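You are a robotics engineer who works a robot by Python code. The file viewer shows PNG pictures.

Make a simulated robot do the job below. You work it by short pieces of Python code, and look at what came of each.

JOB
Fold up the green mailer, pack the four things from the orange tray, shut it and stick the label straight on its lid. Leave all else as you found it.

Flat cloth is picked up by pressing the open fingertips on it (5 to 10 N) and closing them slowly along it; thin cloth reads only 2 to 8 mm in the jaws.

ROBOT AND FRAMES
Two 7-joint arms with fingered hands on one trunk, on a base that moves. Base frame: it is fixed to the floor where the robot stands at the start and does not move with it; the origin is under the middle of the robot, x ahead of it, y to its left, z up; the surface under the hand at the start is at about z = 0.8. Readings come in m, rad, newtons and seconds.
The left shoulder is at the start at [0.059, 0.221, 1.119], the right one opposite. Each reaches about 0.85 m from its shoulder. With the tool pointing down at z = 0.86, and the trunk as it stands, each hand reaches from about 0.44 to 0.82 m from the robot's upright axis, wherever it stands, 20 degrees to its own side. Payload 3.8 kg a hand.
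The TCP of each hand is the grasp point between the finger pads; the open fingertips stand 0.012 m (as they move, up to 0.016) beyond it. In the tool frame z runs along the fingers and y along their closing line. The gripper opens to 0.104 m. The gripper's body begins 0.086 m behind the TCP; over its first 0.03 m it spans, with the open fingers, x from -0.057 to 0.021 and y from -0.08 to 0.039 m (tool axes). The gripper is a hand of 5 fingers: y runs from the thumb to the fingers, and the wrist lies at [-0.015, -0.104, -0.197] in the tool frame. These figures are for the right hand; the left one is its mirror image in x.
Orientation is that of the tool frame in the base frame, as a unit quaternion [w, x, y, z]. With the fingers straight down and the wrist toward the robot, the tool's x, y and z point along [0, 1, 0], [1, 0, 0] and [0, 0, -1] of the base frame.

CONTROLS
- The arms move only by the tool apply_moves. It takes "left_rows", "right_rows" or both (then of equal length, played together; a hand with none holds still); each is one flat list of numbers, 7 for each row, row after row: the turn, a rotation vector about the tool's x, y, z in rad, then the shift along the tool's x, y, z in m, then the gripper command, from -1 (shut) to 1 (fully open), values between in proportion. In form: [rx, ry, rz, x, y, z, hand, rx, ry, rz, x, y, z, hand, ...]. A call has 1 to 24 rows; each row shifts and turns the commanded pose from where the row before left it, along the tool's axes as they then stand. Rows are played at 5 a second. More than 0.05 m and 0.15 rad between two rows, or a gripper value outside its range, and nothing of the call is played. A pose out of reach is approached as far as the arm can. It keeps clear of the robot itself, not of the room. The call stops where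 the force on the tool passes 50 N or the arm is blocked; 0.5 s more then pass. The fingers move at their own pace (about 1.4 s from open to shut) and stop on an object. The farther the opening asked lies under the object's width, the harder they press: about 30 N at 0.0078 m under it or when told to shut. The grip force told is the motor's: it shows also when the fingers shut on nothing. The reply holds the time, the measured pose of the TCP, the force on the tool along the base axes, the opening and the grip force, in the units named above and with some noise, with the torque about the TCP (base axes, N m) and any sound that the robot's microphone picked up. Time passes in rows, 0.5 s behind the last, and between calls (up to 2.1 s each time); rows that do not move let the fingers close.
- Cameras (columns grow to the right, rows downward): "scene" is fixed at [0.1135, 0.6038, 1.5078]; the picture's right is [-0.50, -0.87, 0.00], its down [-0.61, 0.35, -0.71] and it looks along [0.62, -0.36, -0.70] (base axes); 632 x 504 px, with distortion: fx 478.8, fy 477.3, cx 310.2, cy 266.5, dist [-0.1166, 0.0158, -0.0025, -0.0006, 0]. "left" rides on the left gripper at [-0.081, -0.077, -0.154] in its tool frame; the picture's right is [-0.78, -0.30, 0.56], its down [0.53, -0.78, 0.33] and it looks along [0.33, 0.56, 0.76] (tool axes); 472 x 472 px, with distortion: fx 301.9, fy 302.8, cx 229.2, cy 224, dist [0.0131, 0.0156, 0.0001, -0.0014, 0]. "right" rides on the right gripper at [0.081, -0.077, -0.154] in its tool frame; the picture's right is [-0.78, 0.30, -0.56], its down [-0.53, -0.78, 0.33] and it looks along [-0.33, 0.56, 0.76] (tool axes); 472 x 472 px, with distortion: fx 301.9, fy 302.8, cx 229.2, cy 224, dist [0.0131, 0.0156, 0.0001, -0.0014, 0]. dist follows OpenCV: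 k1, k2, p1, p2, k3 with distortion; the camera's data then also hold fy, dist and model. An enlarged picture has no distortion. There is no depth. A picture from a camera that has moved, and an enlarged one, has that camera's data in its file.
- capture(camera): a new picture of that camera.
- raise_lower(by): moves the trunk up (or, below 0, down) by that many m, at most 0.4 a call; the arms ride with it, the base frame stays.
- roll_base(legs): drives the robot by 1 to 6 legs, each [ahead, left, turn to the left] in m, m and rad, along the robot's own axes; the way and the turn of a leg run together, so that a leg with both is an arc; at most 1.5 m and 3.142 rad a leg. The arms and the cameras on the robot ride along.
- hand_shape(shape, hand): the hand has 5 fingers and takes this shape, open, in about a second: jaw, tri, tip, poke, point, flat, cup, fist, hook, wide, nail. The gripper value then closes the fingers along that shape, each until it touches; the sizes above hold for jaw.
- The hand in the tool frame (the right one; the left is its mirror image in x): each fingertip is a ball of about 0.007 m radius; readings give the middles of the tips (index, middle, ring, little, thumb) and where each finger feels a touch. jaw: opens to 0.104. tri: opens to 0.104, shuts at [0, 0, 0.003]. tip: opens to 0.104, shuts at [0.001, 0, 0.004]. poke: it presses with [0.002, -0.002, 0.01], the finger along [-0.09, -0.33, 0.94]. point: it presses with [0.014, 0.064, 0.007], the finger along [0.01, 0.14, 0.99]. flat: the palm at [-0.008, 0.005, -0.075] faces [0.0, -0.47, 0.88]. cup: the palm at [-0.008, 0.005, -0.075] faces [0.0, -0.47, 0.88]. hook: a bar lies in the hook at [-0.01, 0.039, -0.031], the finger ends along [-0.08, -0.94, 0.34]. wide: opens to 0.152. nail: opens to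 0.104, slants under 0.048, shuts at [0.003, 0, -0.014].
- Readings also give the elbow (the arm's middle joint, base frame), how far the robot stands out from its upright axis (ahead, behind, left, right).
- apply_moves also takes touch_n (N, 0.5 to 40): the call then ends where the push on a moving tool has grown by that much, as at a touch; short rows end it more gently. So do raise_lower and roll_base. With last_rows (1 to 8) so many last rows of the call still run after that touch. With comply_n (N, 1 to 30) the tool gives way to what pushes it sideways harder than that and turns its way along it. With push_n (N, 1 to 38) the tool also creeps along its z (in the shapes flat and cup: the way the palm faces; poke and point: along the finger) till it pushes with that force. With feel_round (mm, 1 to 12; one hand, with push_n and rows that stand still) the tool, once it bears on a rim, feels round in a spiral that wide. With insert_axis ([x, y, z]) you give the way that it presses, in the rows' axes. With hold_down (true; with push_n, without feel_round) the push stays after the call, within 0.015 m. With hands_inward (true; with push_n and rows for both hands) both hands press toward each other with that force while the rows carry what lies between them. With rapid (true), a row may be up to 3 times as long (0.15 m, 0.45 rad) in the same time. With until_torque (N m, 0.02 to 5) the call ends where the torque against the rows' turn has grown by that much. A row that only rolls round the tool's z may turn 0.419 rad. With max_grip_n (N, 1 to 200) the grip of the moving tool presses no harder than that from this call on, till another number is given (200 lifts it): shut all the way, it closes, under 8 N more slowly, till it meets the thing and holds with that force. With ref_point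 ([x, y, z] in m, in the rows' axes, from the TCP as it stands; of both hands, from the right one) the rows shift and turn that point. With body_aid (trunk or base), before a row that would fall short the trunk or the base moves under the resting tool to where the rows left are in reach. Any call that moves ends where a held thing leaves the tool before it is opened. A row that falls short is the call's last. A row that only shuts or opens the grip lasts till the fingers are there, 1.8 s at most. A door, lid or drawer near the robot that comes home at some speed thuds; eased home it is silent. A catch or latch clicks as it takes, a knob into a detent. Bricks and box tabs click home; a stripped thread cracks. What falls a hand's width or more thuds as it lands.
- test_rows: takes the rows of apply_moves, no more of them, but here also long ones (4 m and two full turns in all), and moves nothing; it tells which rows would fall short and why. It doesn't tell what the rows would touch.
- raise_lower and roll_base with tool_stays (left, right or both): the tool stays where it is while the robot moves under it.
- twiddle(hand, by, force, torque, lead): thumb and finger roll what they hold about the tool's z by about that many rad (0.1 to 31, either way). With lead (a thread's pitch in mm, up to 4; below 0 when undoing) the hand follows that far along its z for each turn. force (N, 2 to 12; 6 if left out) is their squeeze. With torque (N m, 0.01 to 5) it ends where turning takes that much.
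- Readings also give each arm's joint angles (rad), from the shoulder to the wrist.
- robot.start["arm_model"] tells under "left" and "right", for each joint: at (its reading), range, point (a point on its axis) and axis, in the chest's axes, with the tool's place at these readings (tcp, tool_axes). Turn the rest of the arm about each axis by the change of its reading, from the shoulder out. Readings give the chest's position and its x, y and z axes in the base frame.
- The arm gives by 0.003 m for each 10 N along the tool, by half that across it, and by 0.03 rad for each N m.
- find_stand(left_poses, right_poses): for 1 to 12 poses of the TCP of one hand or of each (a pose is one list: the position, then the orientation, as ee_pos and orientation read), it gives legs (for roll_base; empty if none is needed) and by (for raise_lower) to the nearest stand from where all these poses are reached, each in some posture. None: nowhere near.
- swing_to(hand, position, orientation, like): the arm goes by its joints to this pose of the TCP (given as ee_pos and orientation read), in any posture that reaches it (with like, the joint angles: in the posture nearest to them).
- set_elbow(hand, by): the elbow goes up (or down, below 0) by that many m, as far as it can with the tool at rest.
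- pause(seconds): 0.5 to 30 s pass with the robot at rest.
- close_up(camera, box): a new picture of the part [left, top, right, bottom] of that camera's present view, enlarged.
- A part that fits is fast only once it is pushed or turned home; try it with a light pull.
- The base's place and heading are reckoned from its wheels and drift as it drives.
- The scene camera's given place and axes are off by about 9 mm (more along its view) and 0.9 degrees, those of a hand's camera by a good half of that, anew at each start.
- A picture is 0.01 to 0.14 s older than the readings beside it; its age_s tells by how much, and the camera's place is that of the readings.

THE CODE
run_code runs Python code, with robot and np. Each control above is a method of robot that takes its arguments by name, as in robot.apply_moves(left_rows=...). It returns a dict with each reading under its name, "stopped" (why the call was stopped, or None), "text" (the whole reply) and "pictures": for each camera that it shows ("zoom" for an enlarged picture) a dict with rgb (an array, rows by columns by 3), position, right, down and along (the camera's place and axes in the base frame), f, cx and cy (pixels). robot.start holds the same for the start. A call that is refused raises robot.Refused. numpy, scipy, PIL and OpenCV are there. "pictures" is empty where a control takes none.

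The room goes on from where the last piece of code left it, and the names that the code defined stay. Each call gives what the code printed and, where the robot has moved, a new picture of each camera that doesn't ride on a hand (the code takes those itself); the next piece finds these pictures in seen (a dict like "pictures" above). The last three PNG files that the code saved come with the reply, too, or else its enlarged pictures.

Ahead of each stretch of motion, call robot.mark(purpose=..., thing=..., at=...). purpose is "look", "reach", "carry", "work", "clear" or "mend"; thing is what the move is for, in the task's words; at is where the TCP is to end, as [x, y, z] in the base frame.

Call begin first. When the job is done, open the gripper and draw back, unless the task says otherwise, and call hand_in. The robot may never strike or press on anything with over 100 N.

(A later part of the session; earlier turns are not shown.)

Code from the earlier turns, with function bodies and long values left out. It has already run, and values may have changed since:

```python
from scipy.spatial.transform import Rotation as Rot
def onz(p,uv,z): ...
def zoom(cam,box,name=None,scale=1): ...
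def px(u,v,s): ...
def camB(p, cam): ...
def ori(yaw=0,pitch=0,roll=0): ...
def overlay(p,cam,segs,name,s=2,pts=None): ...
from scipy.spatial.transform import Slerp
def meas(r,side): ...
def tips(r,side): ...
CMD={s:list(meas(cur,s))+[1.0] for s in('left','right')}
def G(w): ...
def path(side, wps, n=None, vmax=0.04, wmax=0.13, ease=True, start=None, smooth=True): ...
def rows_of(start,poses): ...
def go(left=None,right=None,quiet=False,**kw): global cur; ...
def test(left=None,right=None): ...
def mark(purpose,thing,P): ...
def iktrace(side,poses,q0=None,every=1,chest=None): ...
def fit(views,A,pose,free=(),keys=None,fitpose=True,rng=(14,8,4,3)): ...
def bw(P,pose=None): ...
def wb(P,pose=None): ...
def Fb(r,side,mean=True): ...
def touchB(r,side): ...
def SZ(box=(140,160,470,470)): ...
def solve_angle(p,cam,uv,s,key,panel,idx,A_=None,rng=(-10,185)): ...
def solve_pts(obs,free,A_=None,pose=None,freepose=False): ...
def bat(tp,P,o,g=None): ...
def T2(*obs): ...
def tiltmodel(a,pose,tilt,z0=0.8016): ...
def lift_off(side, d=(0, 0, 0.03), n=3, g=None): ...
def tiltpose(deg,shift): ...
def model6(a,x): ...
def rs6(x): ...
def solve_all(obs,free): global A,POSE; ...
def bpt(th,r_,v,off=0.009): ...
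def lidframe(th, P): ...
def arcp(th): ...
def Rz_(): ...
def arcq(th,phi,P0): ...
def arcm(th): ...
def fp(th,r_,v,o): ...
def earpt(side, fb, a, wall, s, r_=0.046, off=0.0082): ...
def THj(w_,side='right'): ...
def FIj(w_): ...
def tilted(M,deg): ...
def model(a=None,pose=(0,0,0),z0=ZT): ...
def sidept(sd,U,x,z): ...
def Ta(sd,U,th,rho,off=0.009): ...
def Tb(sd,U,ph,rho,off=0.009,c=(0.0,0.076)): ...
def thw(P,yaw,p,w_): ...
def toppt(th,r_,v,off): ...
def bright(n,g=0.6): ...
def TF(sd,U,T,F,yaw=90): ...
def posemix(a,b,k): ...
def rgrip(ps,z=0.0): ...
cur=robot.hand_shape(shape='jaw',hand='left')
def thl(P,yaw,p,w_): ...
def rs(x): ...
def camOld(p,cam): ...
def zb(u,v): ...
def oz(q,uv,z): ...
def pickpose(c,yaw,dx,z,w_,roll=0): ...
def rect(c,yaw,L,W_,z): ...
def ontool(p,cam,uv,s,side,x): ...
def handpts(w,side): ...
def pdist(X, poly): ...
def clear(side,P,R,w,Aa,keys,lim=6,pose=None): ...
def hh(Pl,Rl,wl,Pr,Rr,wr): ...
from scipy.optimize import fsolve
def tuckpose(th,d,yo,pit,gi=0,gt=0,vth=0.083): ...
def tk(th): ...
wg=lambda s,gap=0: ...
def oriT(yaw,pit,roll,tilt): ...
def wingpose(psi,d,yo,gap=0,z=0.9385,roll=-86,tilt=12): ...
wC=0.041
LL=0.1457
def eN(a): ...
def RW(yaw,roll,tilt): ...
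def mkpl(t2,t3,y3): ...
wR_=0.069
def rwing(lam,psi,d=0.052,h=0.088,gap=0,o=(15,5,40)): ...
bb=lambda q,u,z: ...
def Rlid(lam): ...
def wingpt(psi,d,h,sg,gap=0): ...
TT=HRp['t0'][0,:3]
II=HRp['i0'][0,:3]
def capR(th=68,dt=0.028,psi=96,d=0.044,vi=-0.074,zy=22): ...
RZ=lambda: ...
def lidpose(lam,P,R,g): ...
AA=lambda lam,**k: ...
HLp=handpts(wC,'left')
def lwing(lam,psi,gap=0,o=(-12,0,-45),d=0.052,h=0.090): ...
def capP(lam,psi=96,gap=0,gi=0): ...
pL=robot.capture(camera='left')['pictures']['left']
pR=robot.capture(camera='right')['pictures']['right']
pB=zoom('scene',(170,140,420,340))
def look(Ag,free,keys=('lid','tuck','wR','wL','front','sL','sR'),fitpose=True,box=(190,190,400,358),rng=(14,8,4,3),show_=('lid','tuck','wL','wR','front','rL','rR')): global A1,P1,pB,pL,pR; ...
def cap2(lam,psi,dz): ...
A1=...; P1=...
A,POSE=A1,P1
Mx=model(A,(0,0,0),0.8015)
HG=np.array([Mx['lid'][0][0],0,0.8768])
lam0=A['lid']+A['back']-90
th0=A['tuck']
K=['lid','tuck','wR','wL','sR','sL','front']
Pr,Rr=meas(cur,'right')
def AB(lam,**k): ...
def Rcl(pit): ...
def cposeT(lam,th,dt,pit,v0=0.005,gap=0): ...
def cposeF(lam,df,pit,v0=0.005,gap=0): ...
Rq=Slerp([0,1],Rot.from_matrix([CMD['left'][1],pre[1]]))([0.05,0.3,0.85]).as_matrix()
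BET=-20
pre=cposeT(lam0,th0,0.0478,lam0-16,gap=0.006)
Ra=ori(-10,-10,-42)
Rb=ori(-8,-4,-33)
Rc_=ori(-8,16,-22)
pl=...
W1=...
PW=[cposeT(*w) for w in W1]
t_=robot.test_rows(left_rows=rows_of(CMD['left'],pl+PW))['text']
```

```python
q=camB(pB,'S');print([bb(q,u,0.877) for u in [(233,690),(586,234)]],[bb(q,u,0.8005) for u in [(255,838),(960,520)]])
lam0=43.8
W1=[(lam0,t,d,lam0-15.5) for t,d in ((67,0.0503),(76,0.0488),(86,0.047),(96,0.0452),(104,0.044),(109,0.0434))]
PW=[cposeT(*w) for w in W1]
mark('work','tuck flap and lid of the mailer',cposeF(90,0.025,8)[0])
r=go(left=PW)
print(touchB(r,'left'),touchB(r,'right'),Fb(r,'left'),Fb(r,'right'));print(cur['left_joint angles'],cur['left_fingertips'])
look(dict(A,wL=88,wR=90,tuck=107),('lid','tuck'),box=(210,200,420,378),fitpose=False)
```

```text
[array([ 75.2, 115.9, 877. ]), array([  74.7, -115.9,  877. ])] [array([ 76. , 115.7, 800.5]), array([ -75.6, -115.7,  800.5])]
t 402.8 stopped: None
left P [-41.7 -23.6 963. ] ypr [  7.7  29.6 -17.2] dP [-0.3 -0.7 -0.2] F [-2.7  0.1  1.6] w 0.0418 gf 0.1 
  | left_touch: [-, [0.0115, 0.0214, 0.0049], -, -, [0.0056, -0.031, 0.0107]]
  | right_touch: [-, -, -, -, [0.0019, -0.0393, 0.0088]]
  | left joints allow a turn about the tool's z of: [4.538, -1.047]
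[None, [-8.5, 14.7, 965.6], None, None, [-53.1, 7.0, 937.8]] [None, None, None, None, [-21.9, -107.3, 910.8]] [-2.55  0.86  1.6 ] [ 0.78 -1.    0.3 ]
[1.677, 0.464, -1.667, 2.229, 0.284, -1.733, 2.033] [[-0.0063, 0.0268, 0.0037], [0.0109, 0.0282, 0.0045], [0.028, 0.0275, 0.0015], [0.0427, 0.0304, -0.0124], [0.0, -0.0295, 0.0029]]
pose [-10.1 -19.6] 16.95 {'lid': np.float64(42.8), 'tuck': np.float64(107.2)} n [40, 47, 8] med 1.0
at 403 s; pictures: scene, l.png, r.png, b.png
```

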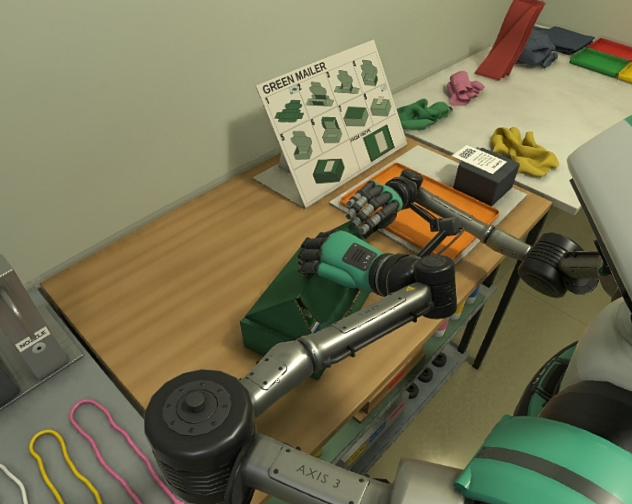

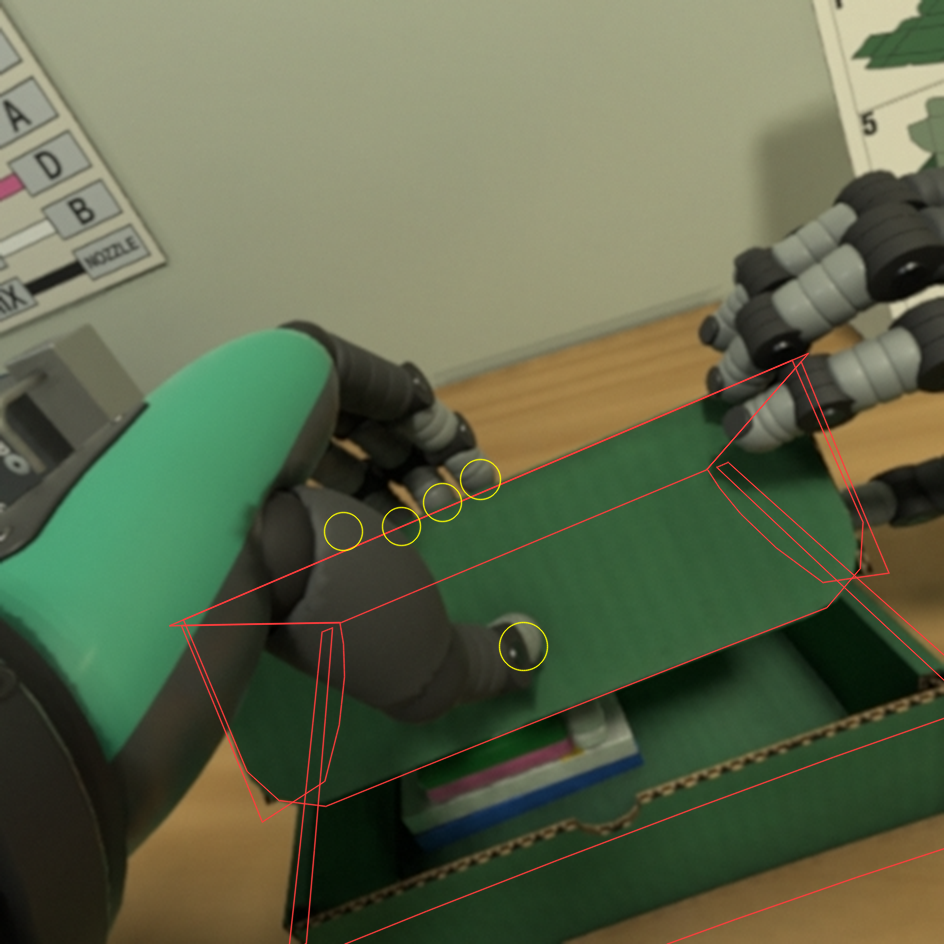

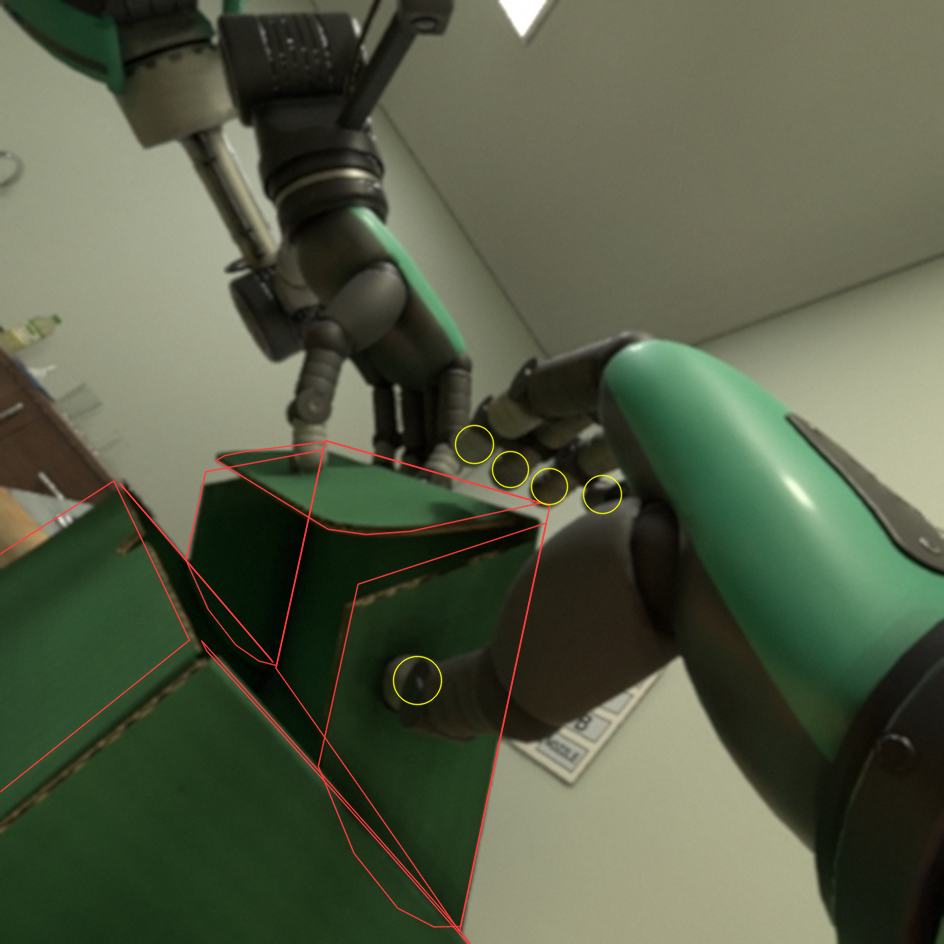

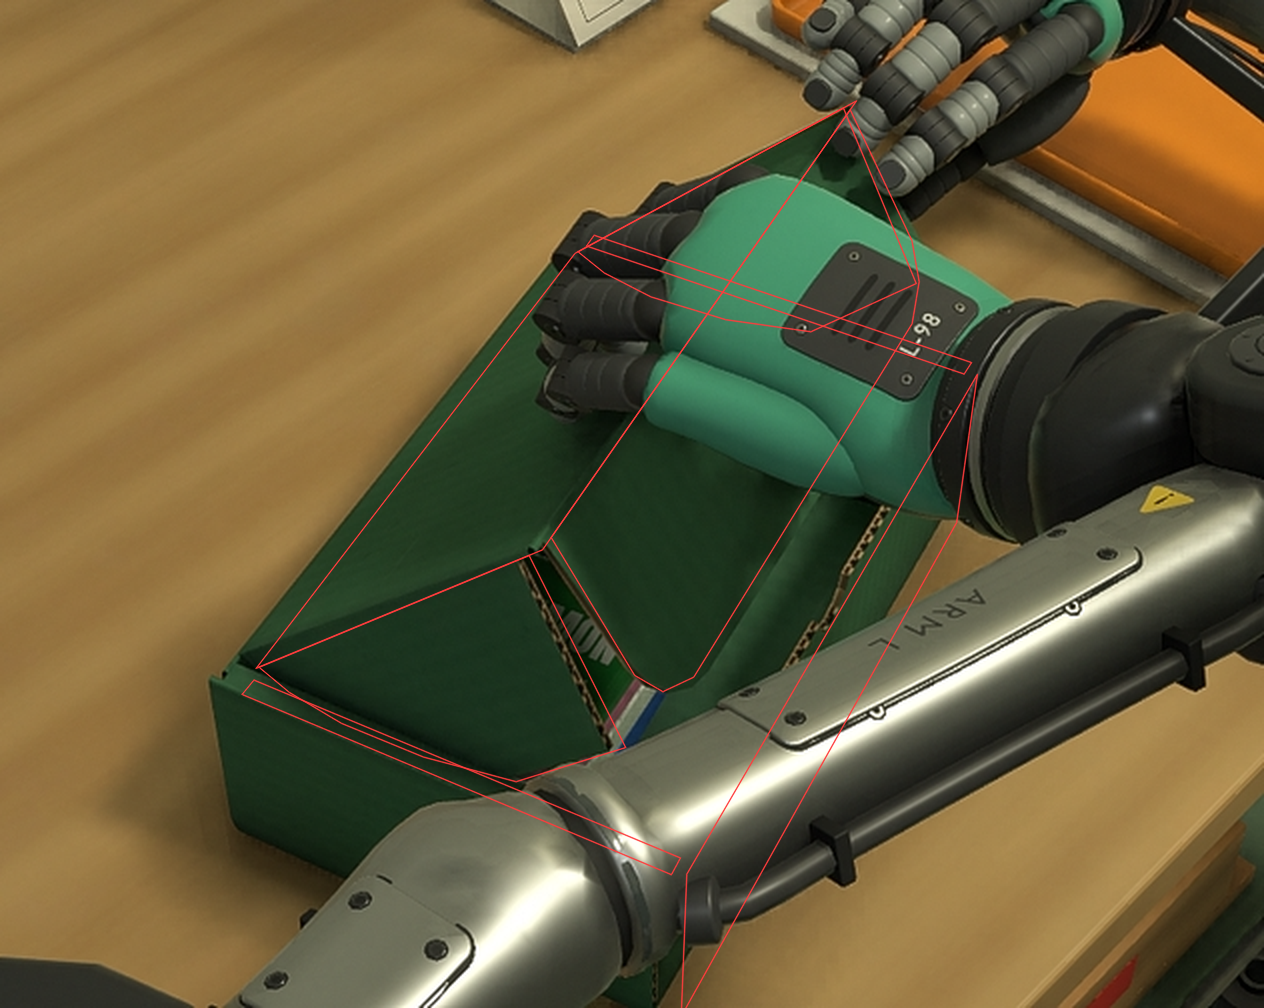

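```python
q=camB(pB,'S');c1=onz(q,px(210,679,2),0.877)[0];c2=onz(q,px(232,826,2),0.8005)[0];print(np.round(wb(c1)*1000,1),np.round(wb(c2)*1000,1))
P0_=(POSE[0]+0.006,POSE[1]+0.002,POSE[2]-1)
A1,P1=fit([(pB,'S'),(pL,'L'),(pR,'R')],dict(A,wL=88,wR=90,tuck=102,lid=46,back=90),P0_,free=('lid','tuck','back'),keys=['lid','front','sL','sR','wL'],rng=(10,6,4,3))
Ms=[v for k,v in model(A1,P1,0.8015).items() if k in ('lid','tuck','wL','wR','front','sL','sR')]
overlay(pL,'L',Ms,'l.png',2,pts=tips(cur,'left'));overlay(pR,'R',Ms,'r.png',2,pts=tips(cur,'right'));overlay(pB,'S',Ms,'b.png',2)
print(np.round(wb(c1,P1)*1000,1),np.round(wb(c2,P1)*1000,1))
```

```text
[ 83.7 115.4 877. ] [ 85.1 115.  800.5]
pose [ -4.  -16.8] 16.21 {'lid': np.float64(44.0), 'tuck': np.float64(102.0), 'back': np.float64(91.0)} n [91, 38, 9] med 0.46
[ 75.5 115.5 877. ] [ 77.  115.1 800.5]
at 403 s; pictures: l.png, r.png, b.png
```

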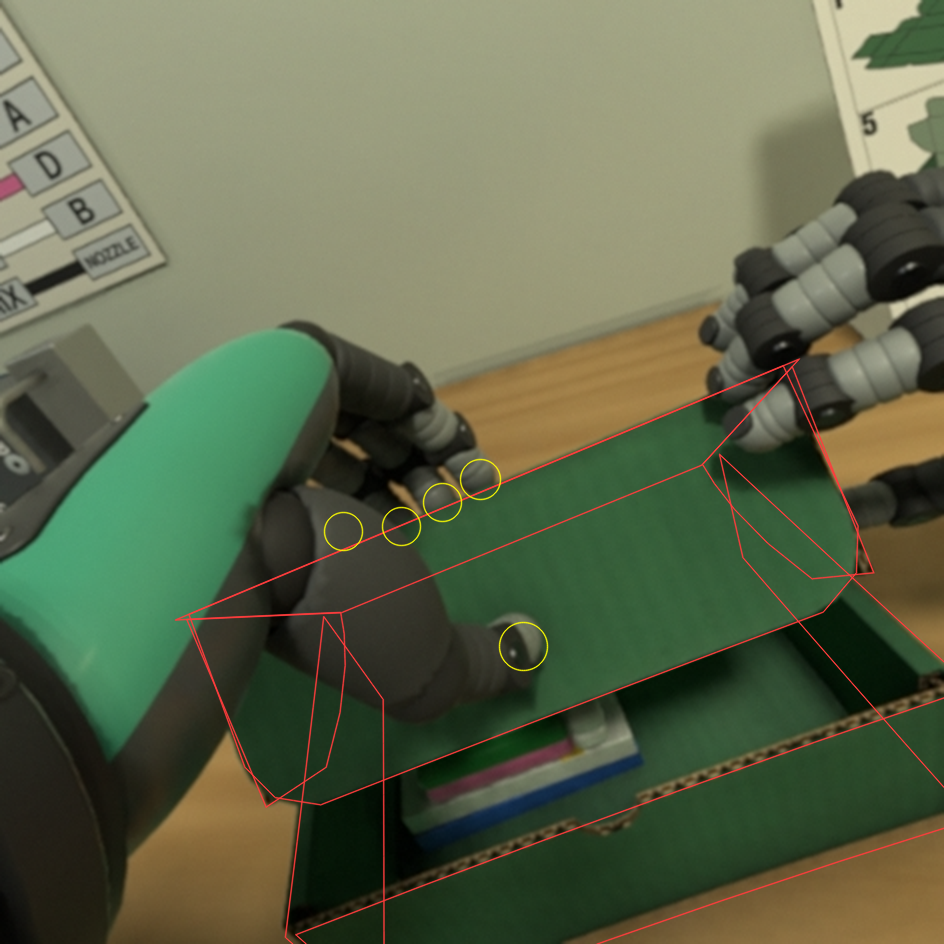

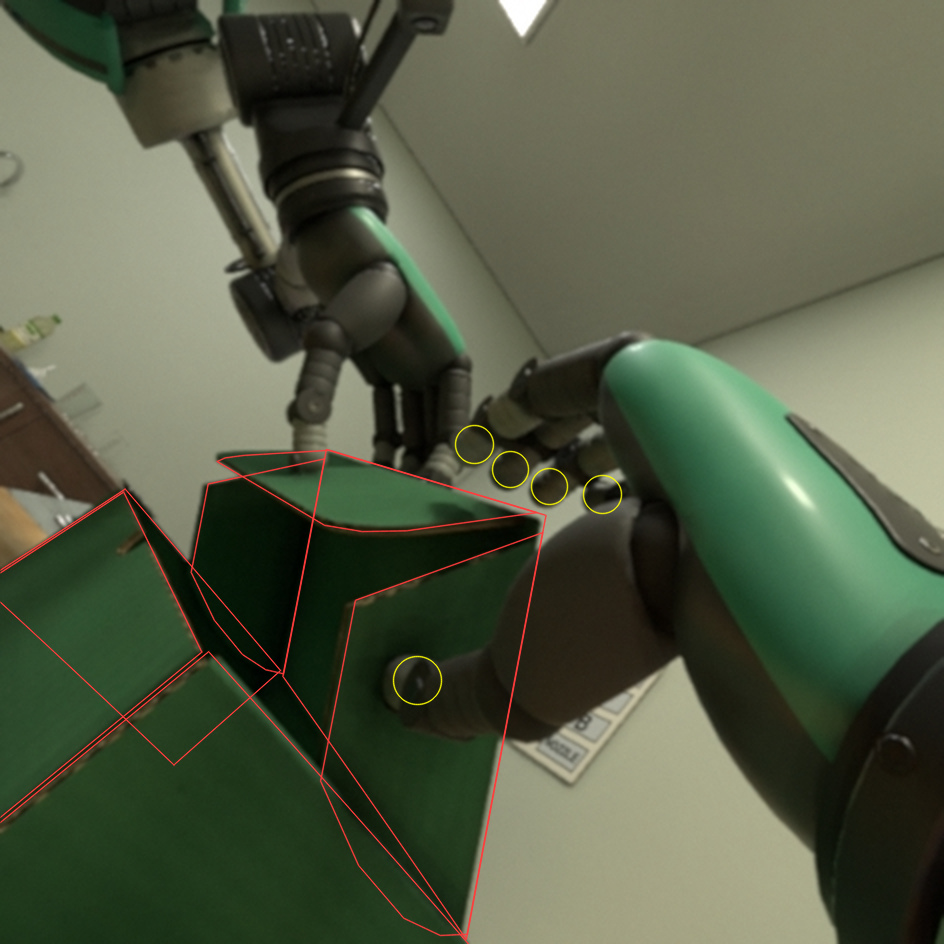

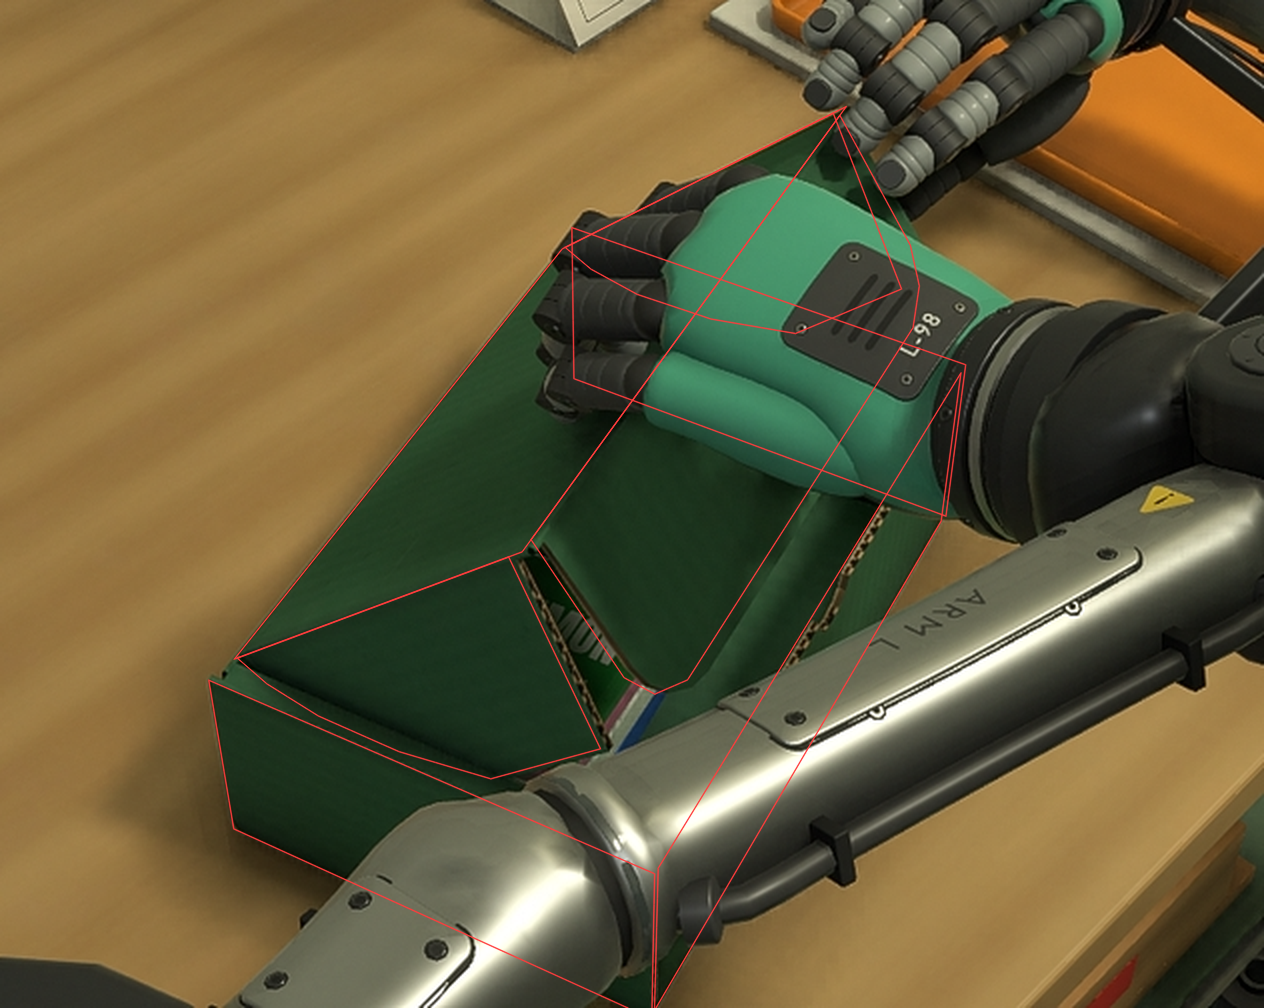

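```python
A,POSE=dict(A1,back=90,lid=45.3),P1
HG=np.array([0.075,0,0.8768]);lam0=45.3
tp=np.array([Rlid(lam0).T@(wb(t)-HG) for t in tips(cur,'left')]);print(np.round(tp*1000,1))
Pc,Rc=CMD['left'][:2];Rl=Rlid(lam0).T@RZ().T@Rc;Pl=Rlid(lam0).T@(wb(Pc)-HG)
F=tp[1];T=tp[4];C=np.array([0,0,LL])
def turnT(da): 
    X=T-C;return C+Rlid(da)@X
D0=np.linalg.norm((T-F)[[0,2]])
for da in (6,9,12): print(da,round((np.linalg.norm((turnT(da)-F)[[0,2]])-D0)*1000,1))
da=fsolve(lambda a:np.linalg.norm((turnT(a[0])-F)[[0,2]])-(D0-0.0045),[8])[0];T2_=turnT(da)
ang=lambda v:np.degrees(np.arctan2(v[2],v[0]));dp=ang(F-T2_)-ang(F-T);print('da',da,'dp',dp)
Rl2=Rlid(dp)@Rl;Pl2=(F+T2_)/2+Rlid(dp)@(Pl-(F+T)/2)
gC=G(0.0352)
ps=[lidpose(lam0+1.0,(Pl+Pl2)/2,Rlid(dp/2)@Rl,gC)]+[lidpose(l,Pl2,Rl2,gC) for l in (48,51,54,56)]
r=go(left=ps,max_grip_n=10)
print(touchB(r,'left'),touchB(r,'right'),Fb(r,'left'),Fb(r,'right'));print(cur['left_joint angles'],cur['left_fingertips'])
look(dict(A,lid=56,tuck=110),('lid','tuck'),keys=['lid','front','sL','sR','wL','tuck'],box=(210,200,420,378),show_=('lid','tuck','wL','wR','front','sL','sR'))
```

```text
[[  7.   -2.7 131.7]
 [  6.2  13.3 125.3]
 [  4.5  30.4 122.9]
 [  9.5  48.9 130.1]
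 [-47.3   2.6 147.1]]
6 -1.8
9 -2.7
12 -3.7
da 14.505601644865626 dp 11.440701319426967
t 404.4 stopped: None
left P [-52.1 -26.6 937.6] ypr [  1.4  52.  -12.8] dP [-1.4 -1.   0.2] F [-1.1 -0.5  1.3] w 0.0335 gf 1.4 
  | left_touch: [[-0.0047, 0.0179, 0.004], [0.0115, 0.0179, 0.0044], [0.0274, 0.0183, 0.001], -, [0.0051, -0.0245, 0.0115]]
  | left joints allow a turn about the tool's z of: [3.665, -0.175]
[[-35.8, -1.5, 950.0], [-31.4, 13.6, 946.2], [-29.7, 29.7, 945.0], None, [-55.0, 4.7, 910.7]] None [-1.19 -0.18  1.3 ] [ 0.74  0.59 -0.3 ]
[1.672, 0.319, -1.998, 2.189, -0.185, -1.93, 2.143] [[-0.0059, 0.024, 0.0047], [0.0107, 0.0248, 0.0046], [0.0275, 0.0247, 0.0002], [0.0427, 0.0248, -0.0118], [-0.0011, -0.0234, 0.0028]]
pose [ -1.3 -16.2] 16.38 {'lid': np.float64(58.0), 'tuck': np.float64(109.3)} n [122, 20, 18] med 0.69
at 404 s; pictures: scene, l.png, r.png, b.png
```

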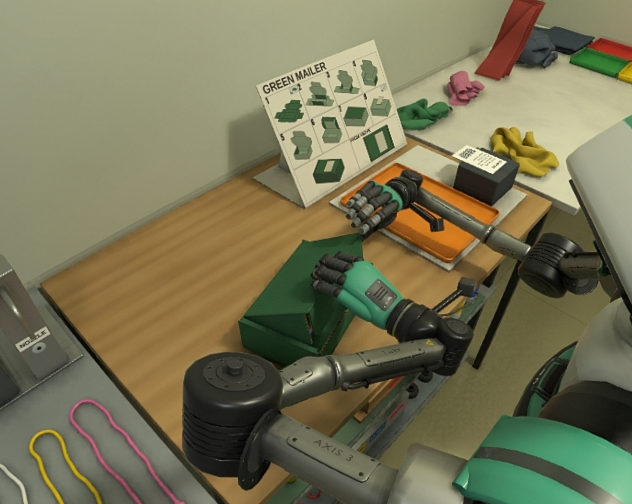

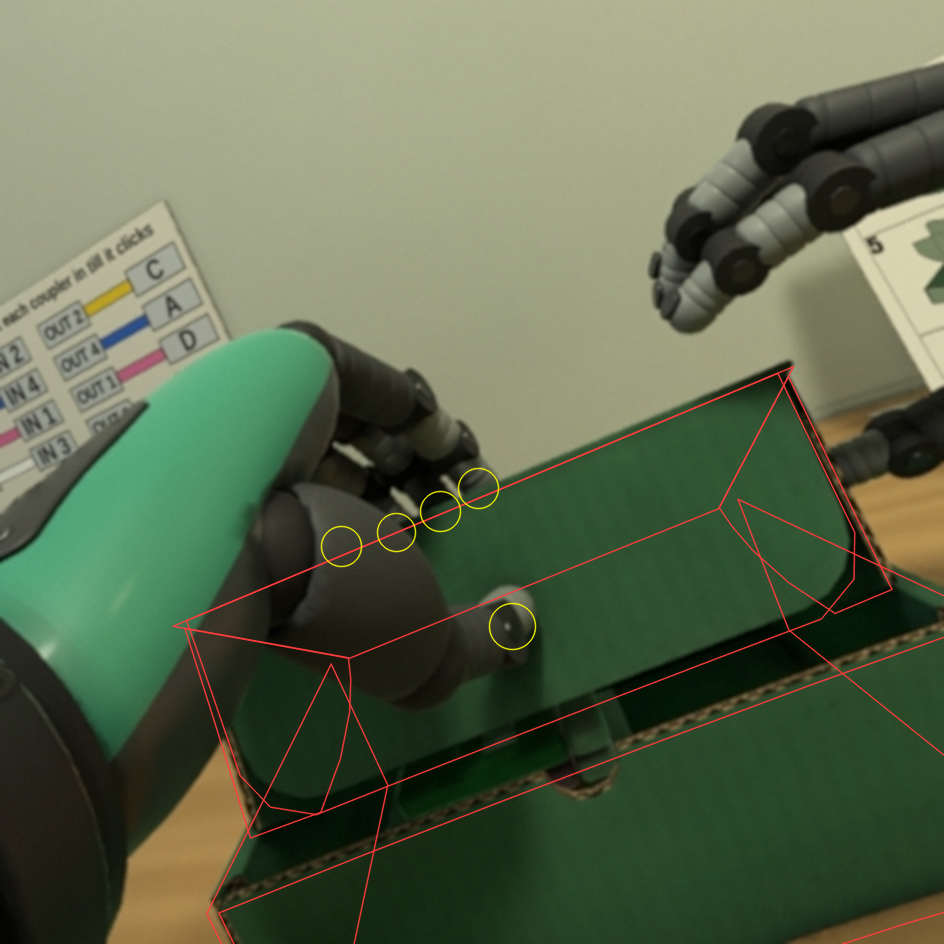

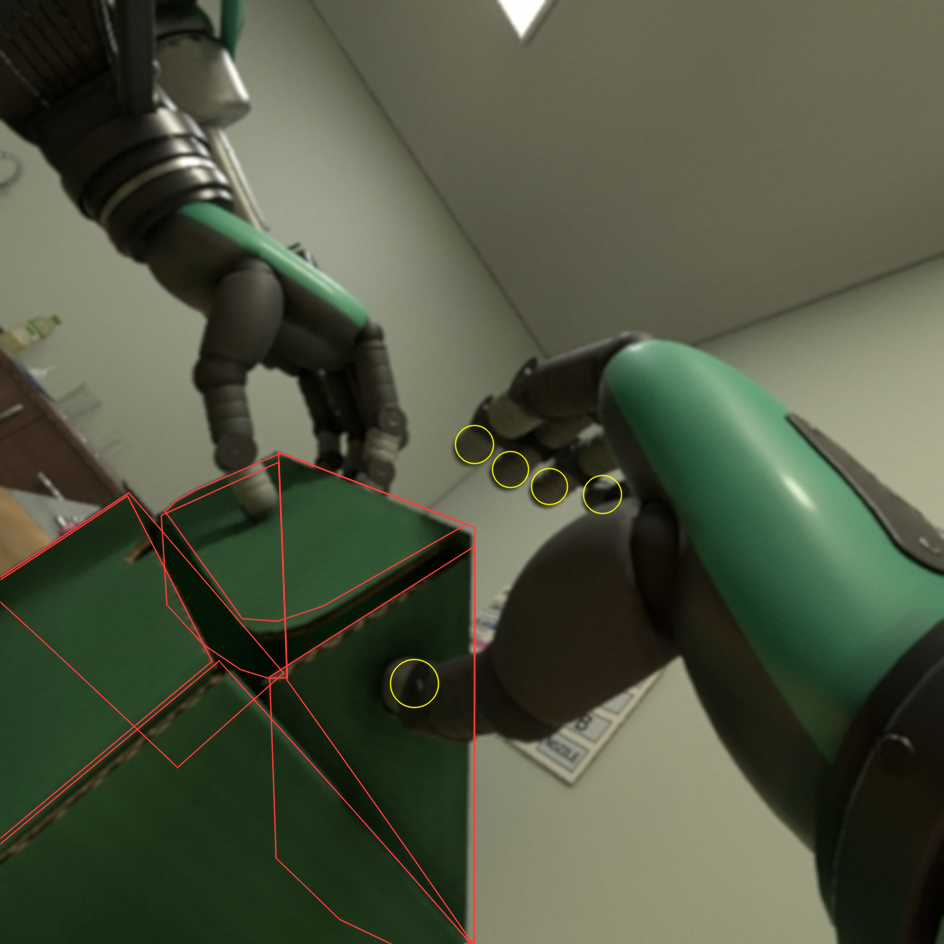

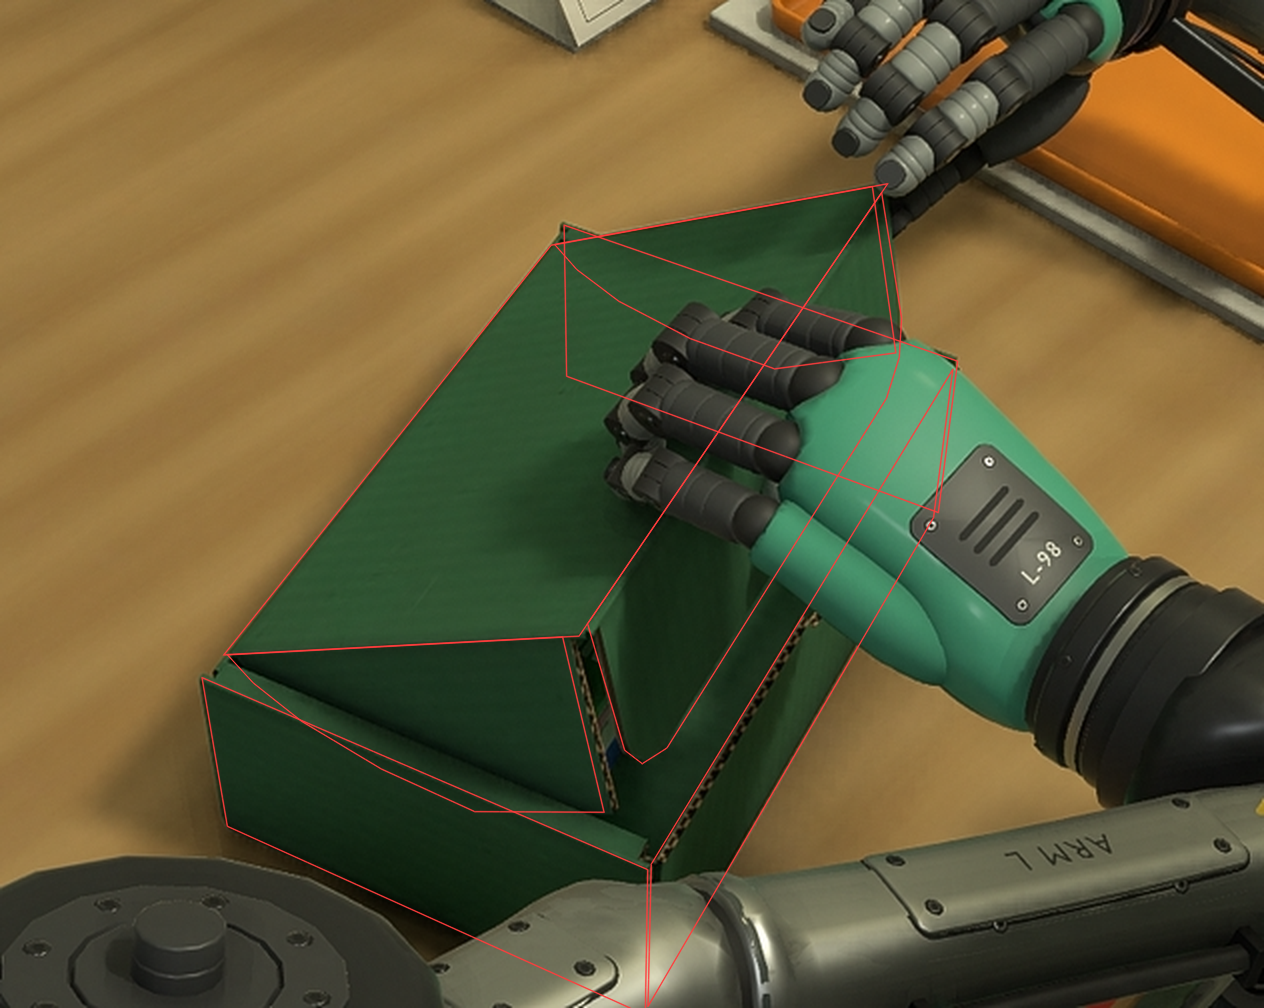

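```python
A,POSE=dict(A1,tuck=115),P1;lam0=57.5
tp=np.array([Rlid(lam0).T@(wb(t)-HG) for t in tips(cur,'left')]);print(np.round(tp*1000,1))
Pc,Rc=CMD['left'][:2];Rb0=RZ().T@Rc
# present pitch and lean in the box frame
yb=Rb0[:,1];pit0=np.degrees(np.arctan2(yb[2],yb[0]));print('pitch',pit0)
def lidpress(lam,pit,bet,w,hm,vm=0.0135,gap=0):
    R=ori(0,pit)@Rot.from_euler('y',bet,degrees=True).as_matrix();Hh=handpts(w,'left')
    L=np.array([Rlid(lam).T@R@Hh[k][0,:3] for k in('i0','m0','r0')])
    Pl=np.array([0.0072+gap-L[:,0].min(),vm-L[1,1],hm-L[1,2]])
    return [bw(HG+Rlid(lam)@Pl),RZ()@R,G(w)]
hm0=tp[1,2];vm=tp[1,1]
SQ=[(60,51,-20,0.0352,0),(63,50,-20,0.0352,0.0005),(66,48,-19,0.0352,0.001),(69,44,-18,0.041,0.002),(73,38,-16,0.044,0.003),(77,32,-13,0.046,0.0045),(81,26,-11,0.046,0.006),(84.5,20,-9,0.046,0.007),(87,15,-7,0.046,0.008),(88.5,12,-6,0.046,0.0085)]
ps=[lidpress(l,p,b,w,hm0-dh,vm) for l,p,b,w,dh in SQ]
print('first step',np.round(RZ().T@(ps[0][0]-Pc)*1000,1),np.degrees(Rot.from_matrix(ps[0][1]@Rc.T).magnitude()))
for s_,p in zip(SQ,ps): print(s_[0],np.round(wb(p[0]+p[1]@handpts(s_[3],'left')['t0'][0,:3])*1000,1),[c for c in clear('left',p[0],p[1],s_[3],dict(A,lid=s_[0]),['front','sL'],10)][:2])
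test(ps)
r=go(left=ps[:3])
print(touchB(r,'left'),Fb(r,'left'))
look(dict(A,lid=66,tuck=108),('lid','tuck'),keys=['lid','front','sL','sR','wL','tuck'],box=(210,210,420,388),show_=('lid','tuck','front'))
```

```text
[[  6.8  -2.6 134. ]
 [  6.7  13.1 128.5]
 [  6.3  30.4 127.1]
 [  7.   48.7 133.2]
 [-40.3   2.1 140.2]]
pitch 50.44131437474113
first step [-4.  -0.9 -4.5] 0.8099462177914027
60 [-68.1   3.  911.4] []
63 [-71.8   3.  906.1] []
66 [-75.7   2.9 901.1] []
69 [-84.    2.8 893.3] []
73 [-92.    2.6 887.4] []
77 [-97.9   2.4 882.5] []
81 [-101.1    2.3  879.3] []
84.5 [-103.6    2.2  877.5] []
87 [-104.5    2.1  877. ] []
88.5 [-104.9    2.1  876.8] []
every row is in reach
left fingertips at the last pose, as now bent (base frame): [[0.569, 0.297, 0.887], [0.561, 0.312, 0.885], [0.551, 0.326, 0.888], [0.54, 0.338, 0.898], [0.528, 0.276, 0.878]]
t 405.5 stopped: None
left P [-60.3 -30.5 925.4] ypr [  2.1  50.  -12.4] dP [ 0.2 -0.9  3.5] F [2.4 0.2 9.7] w 0.0362 gf 2.5 
  | left_touch: [[-0.0055, 0.0222, 0.0051], [0.0103, 0.0229, 0.0063], [0.0277, 0.0221, 0.0015], -, [0.0044, -0.0249, 0.0104]]
  | left joints allow a turn about the tool's z of: [3.84, -1.222]
[[-43.6, -4.0, 940.0], [-38.5, 10.6, 936.4], [-38.2, 28.6, 935.1], None, [-68.7, 3.6, 899.3]] [ 2.33 -0.45  9.7 ]
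pose [  3.  -13.2] 17.85 {'lid': np.float64(67.5), 'tuck': np.float64(93.9)} n [88, 38, 19] med 0.95
at 405 s; pictures: scene, l.png, r.png, b.png
```

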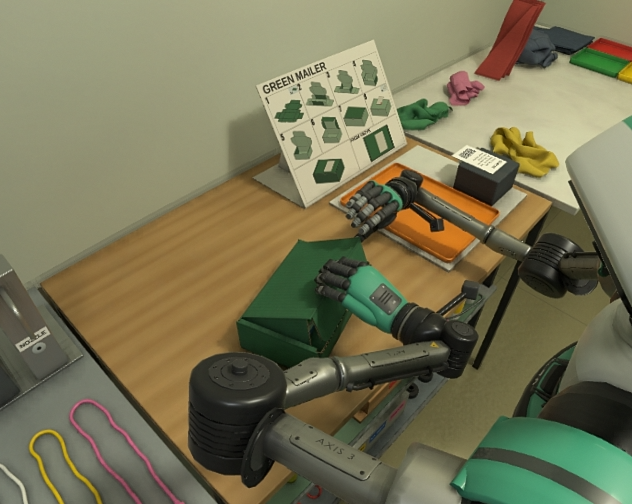

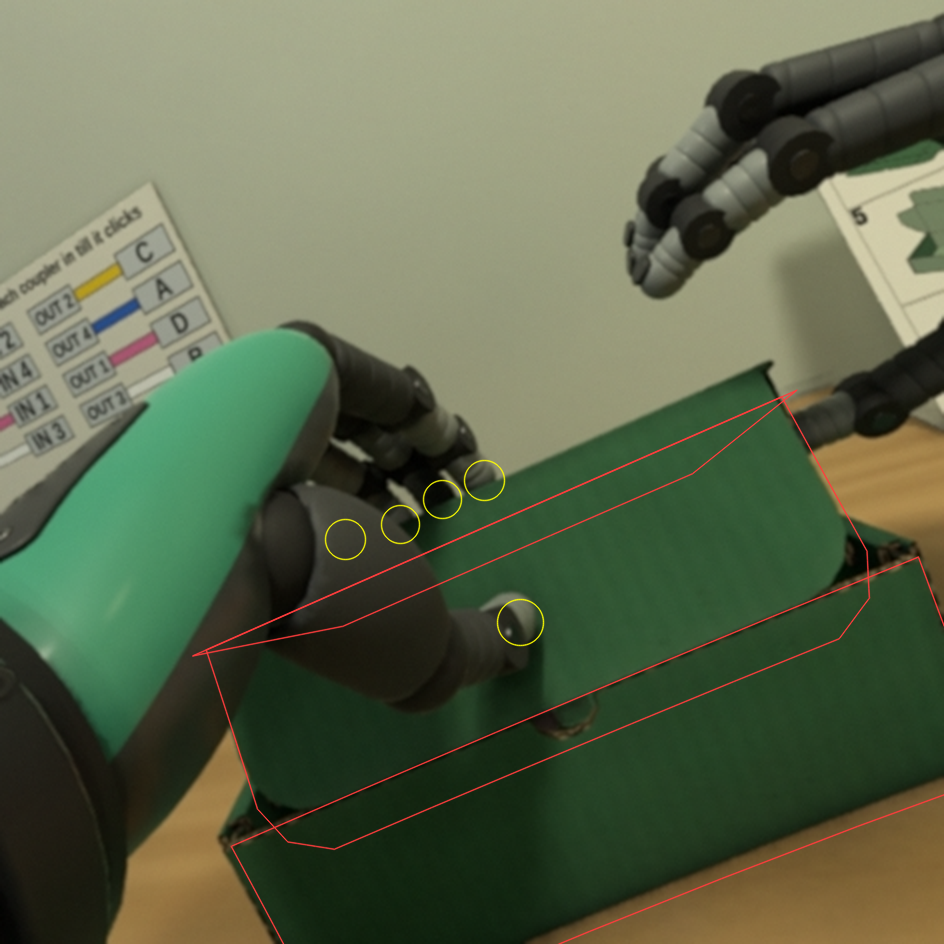

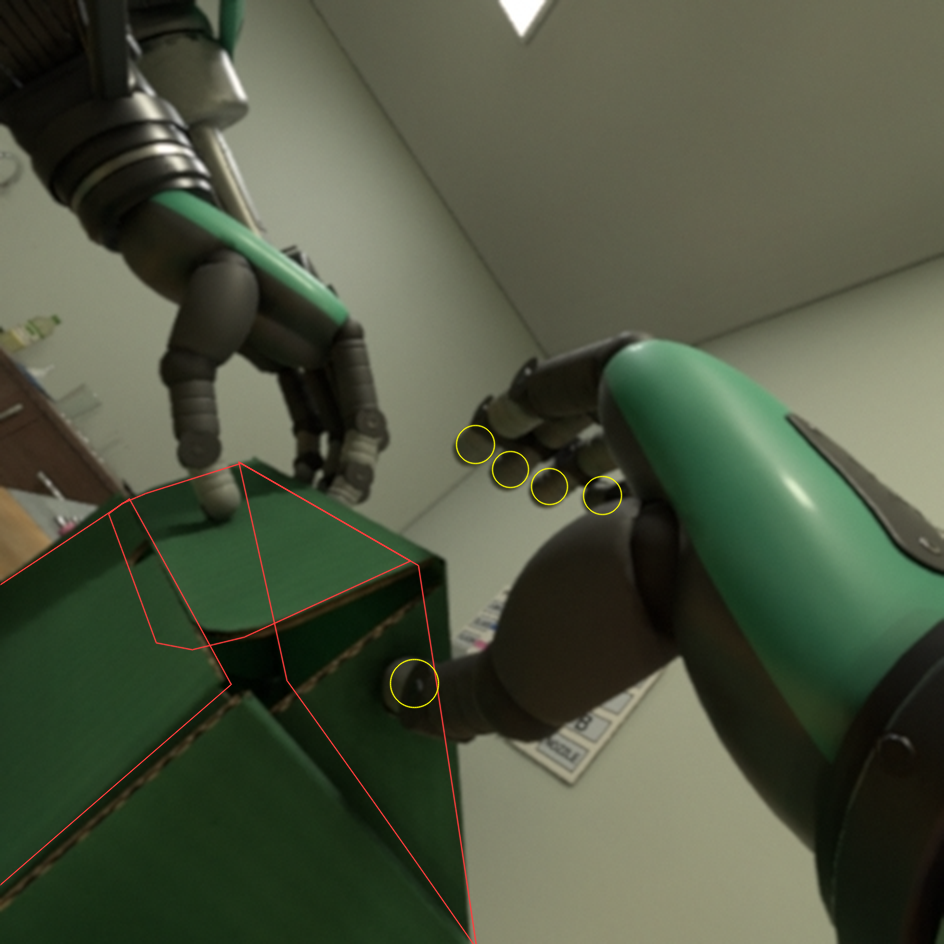

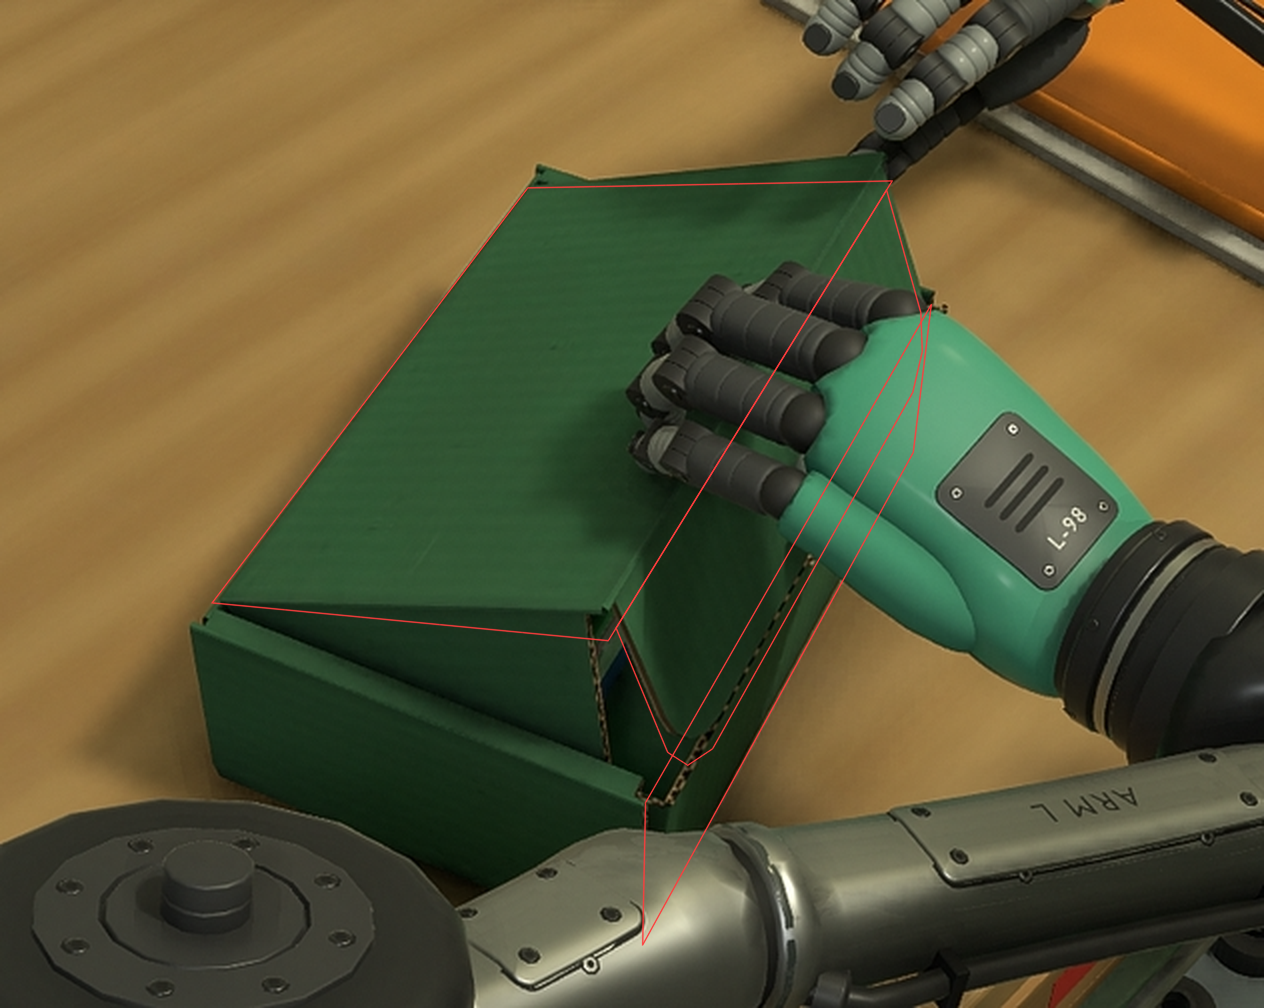

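```python
pz=zoom('scene',(295,310,345,350),'sz.png',2);bright('sz.png',0.65)
pz2=zoom('left',(230,280,330,380),'lz.png',2);bright('lz.png',0.65)
pz3=zoom('right',(50,250,170,370),'rz.png',2);bright('rz.png',0.65)
```

```text
at 405 s; pictures: sz.png, lz.png, rz.png
```

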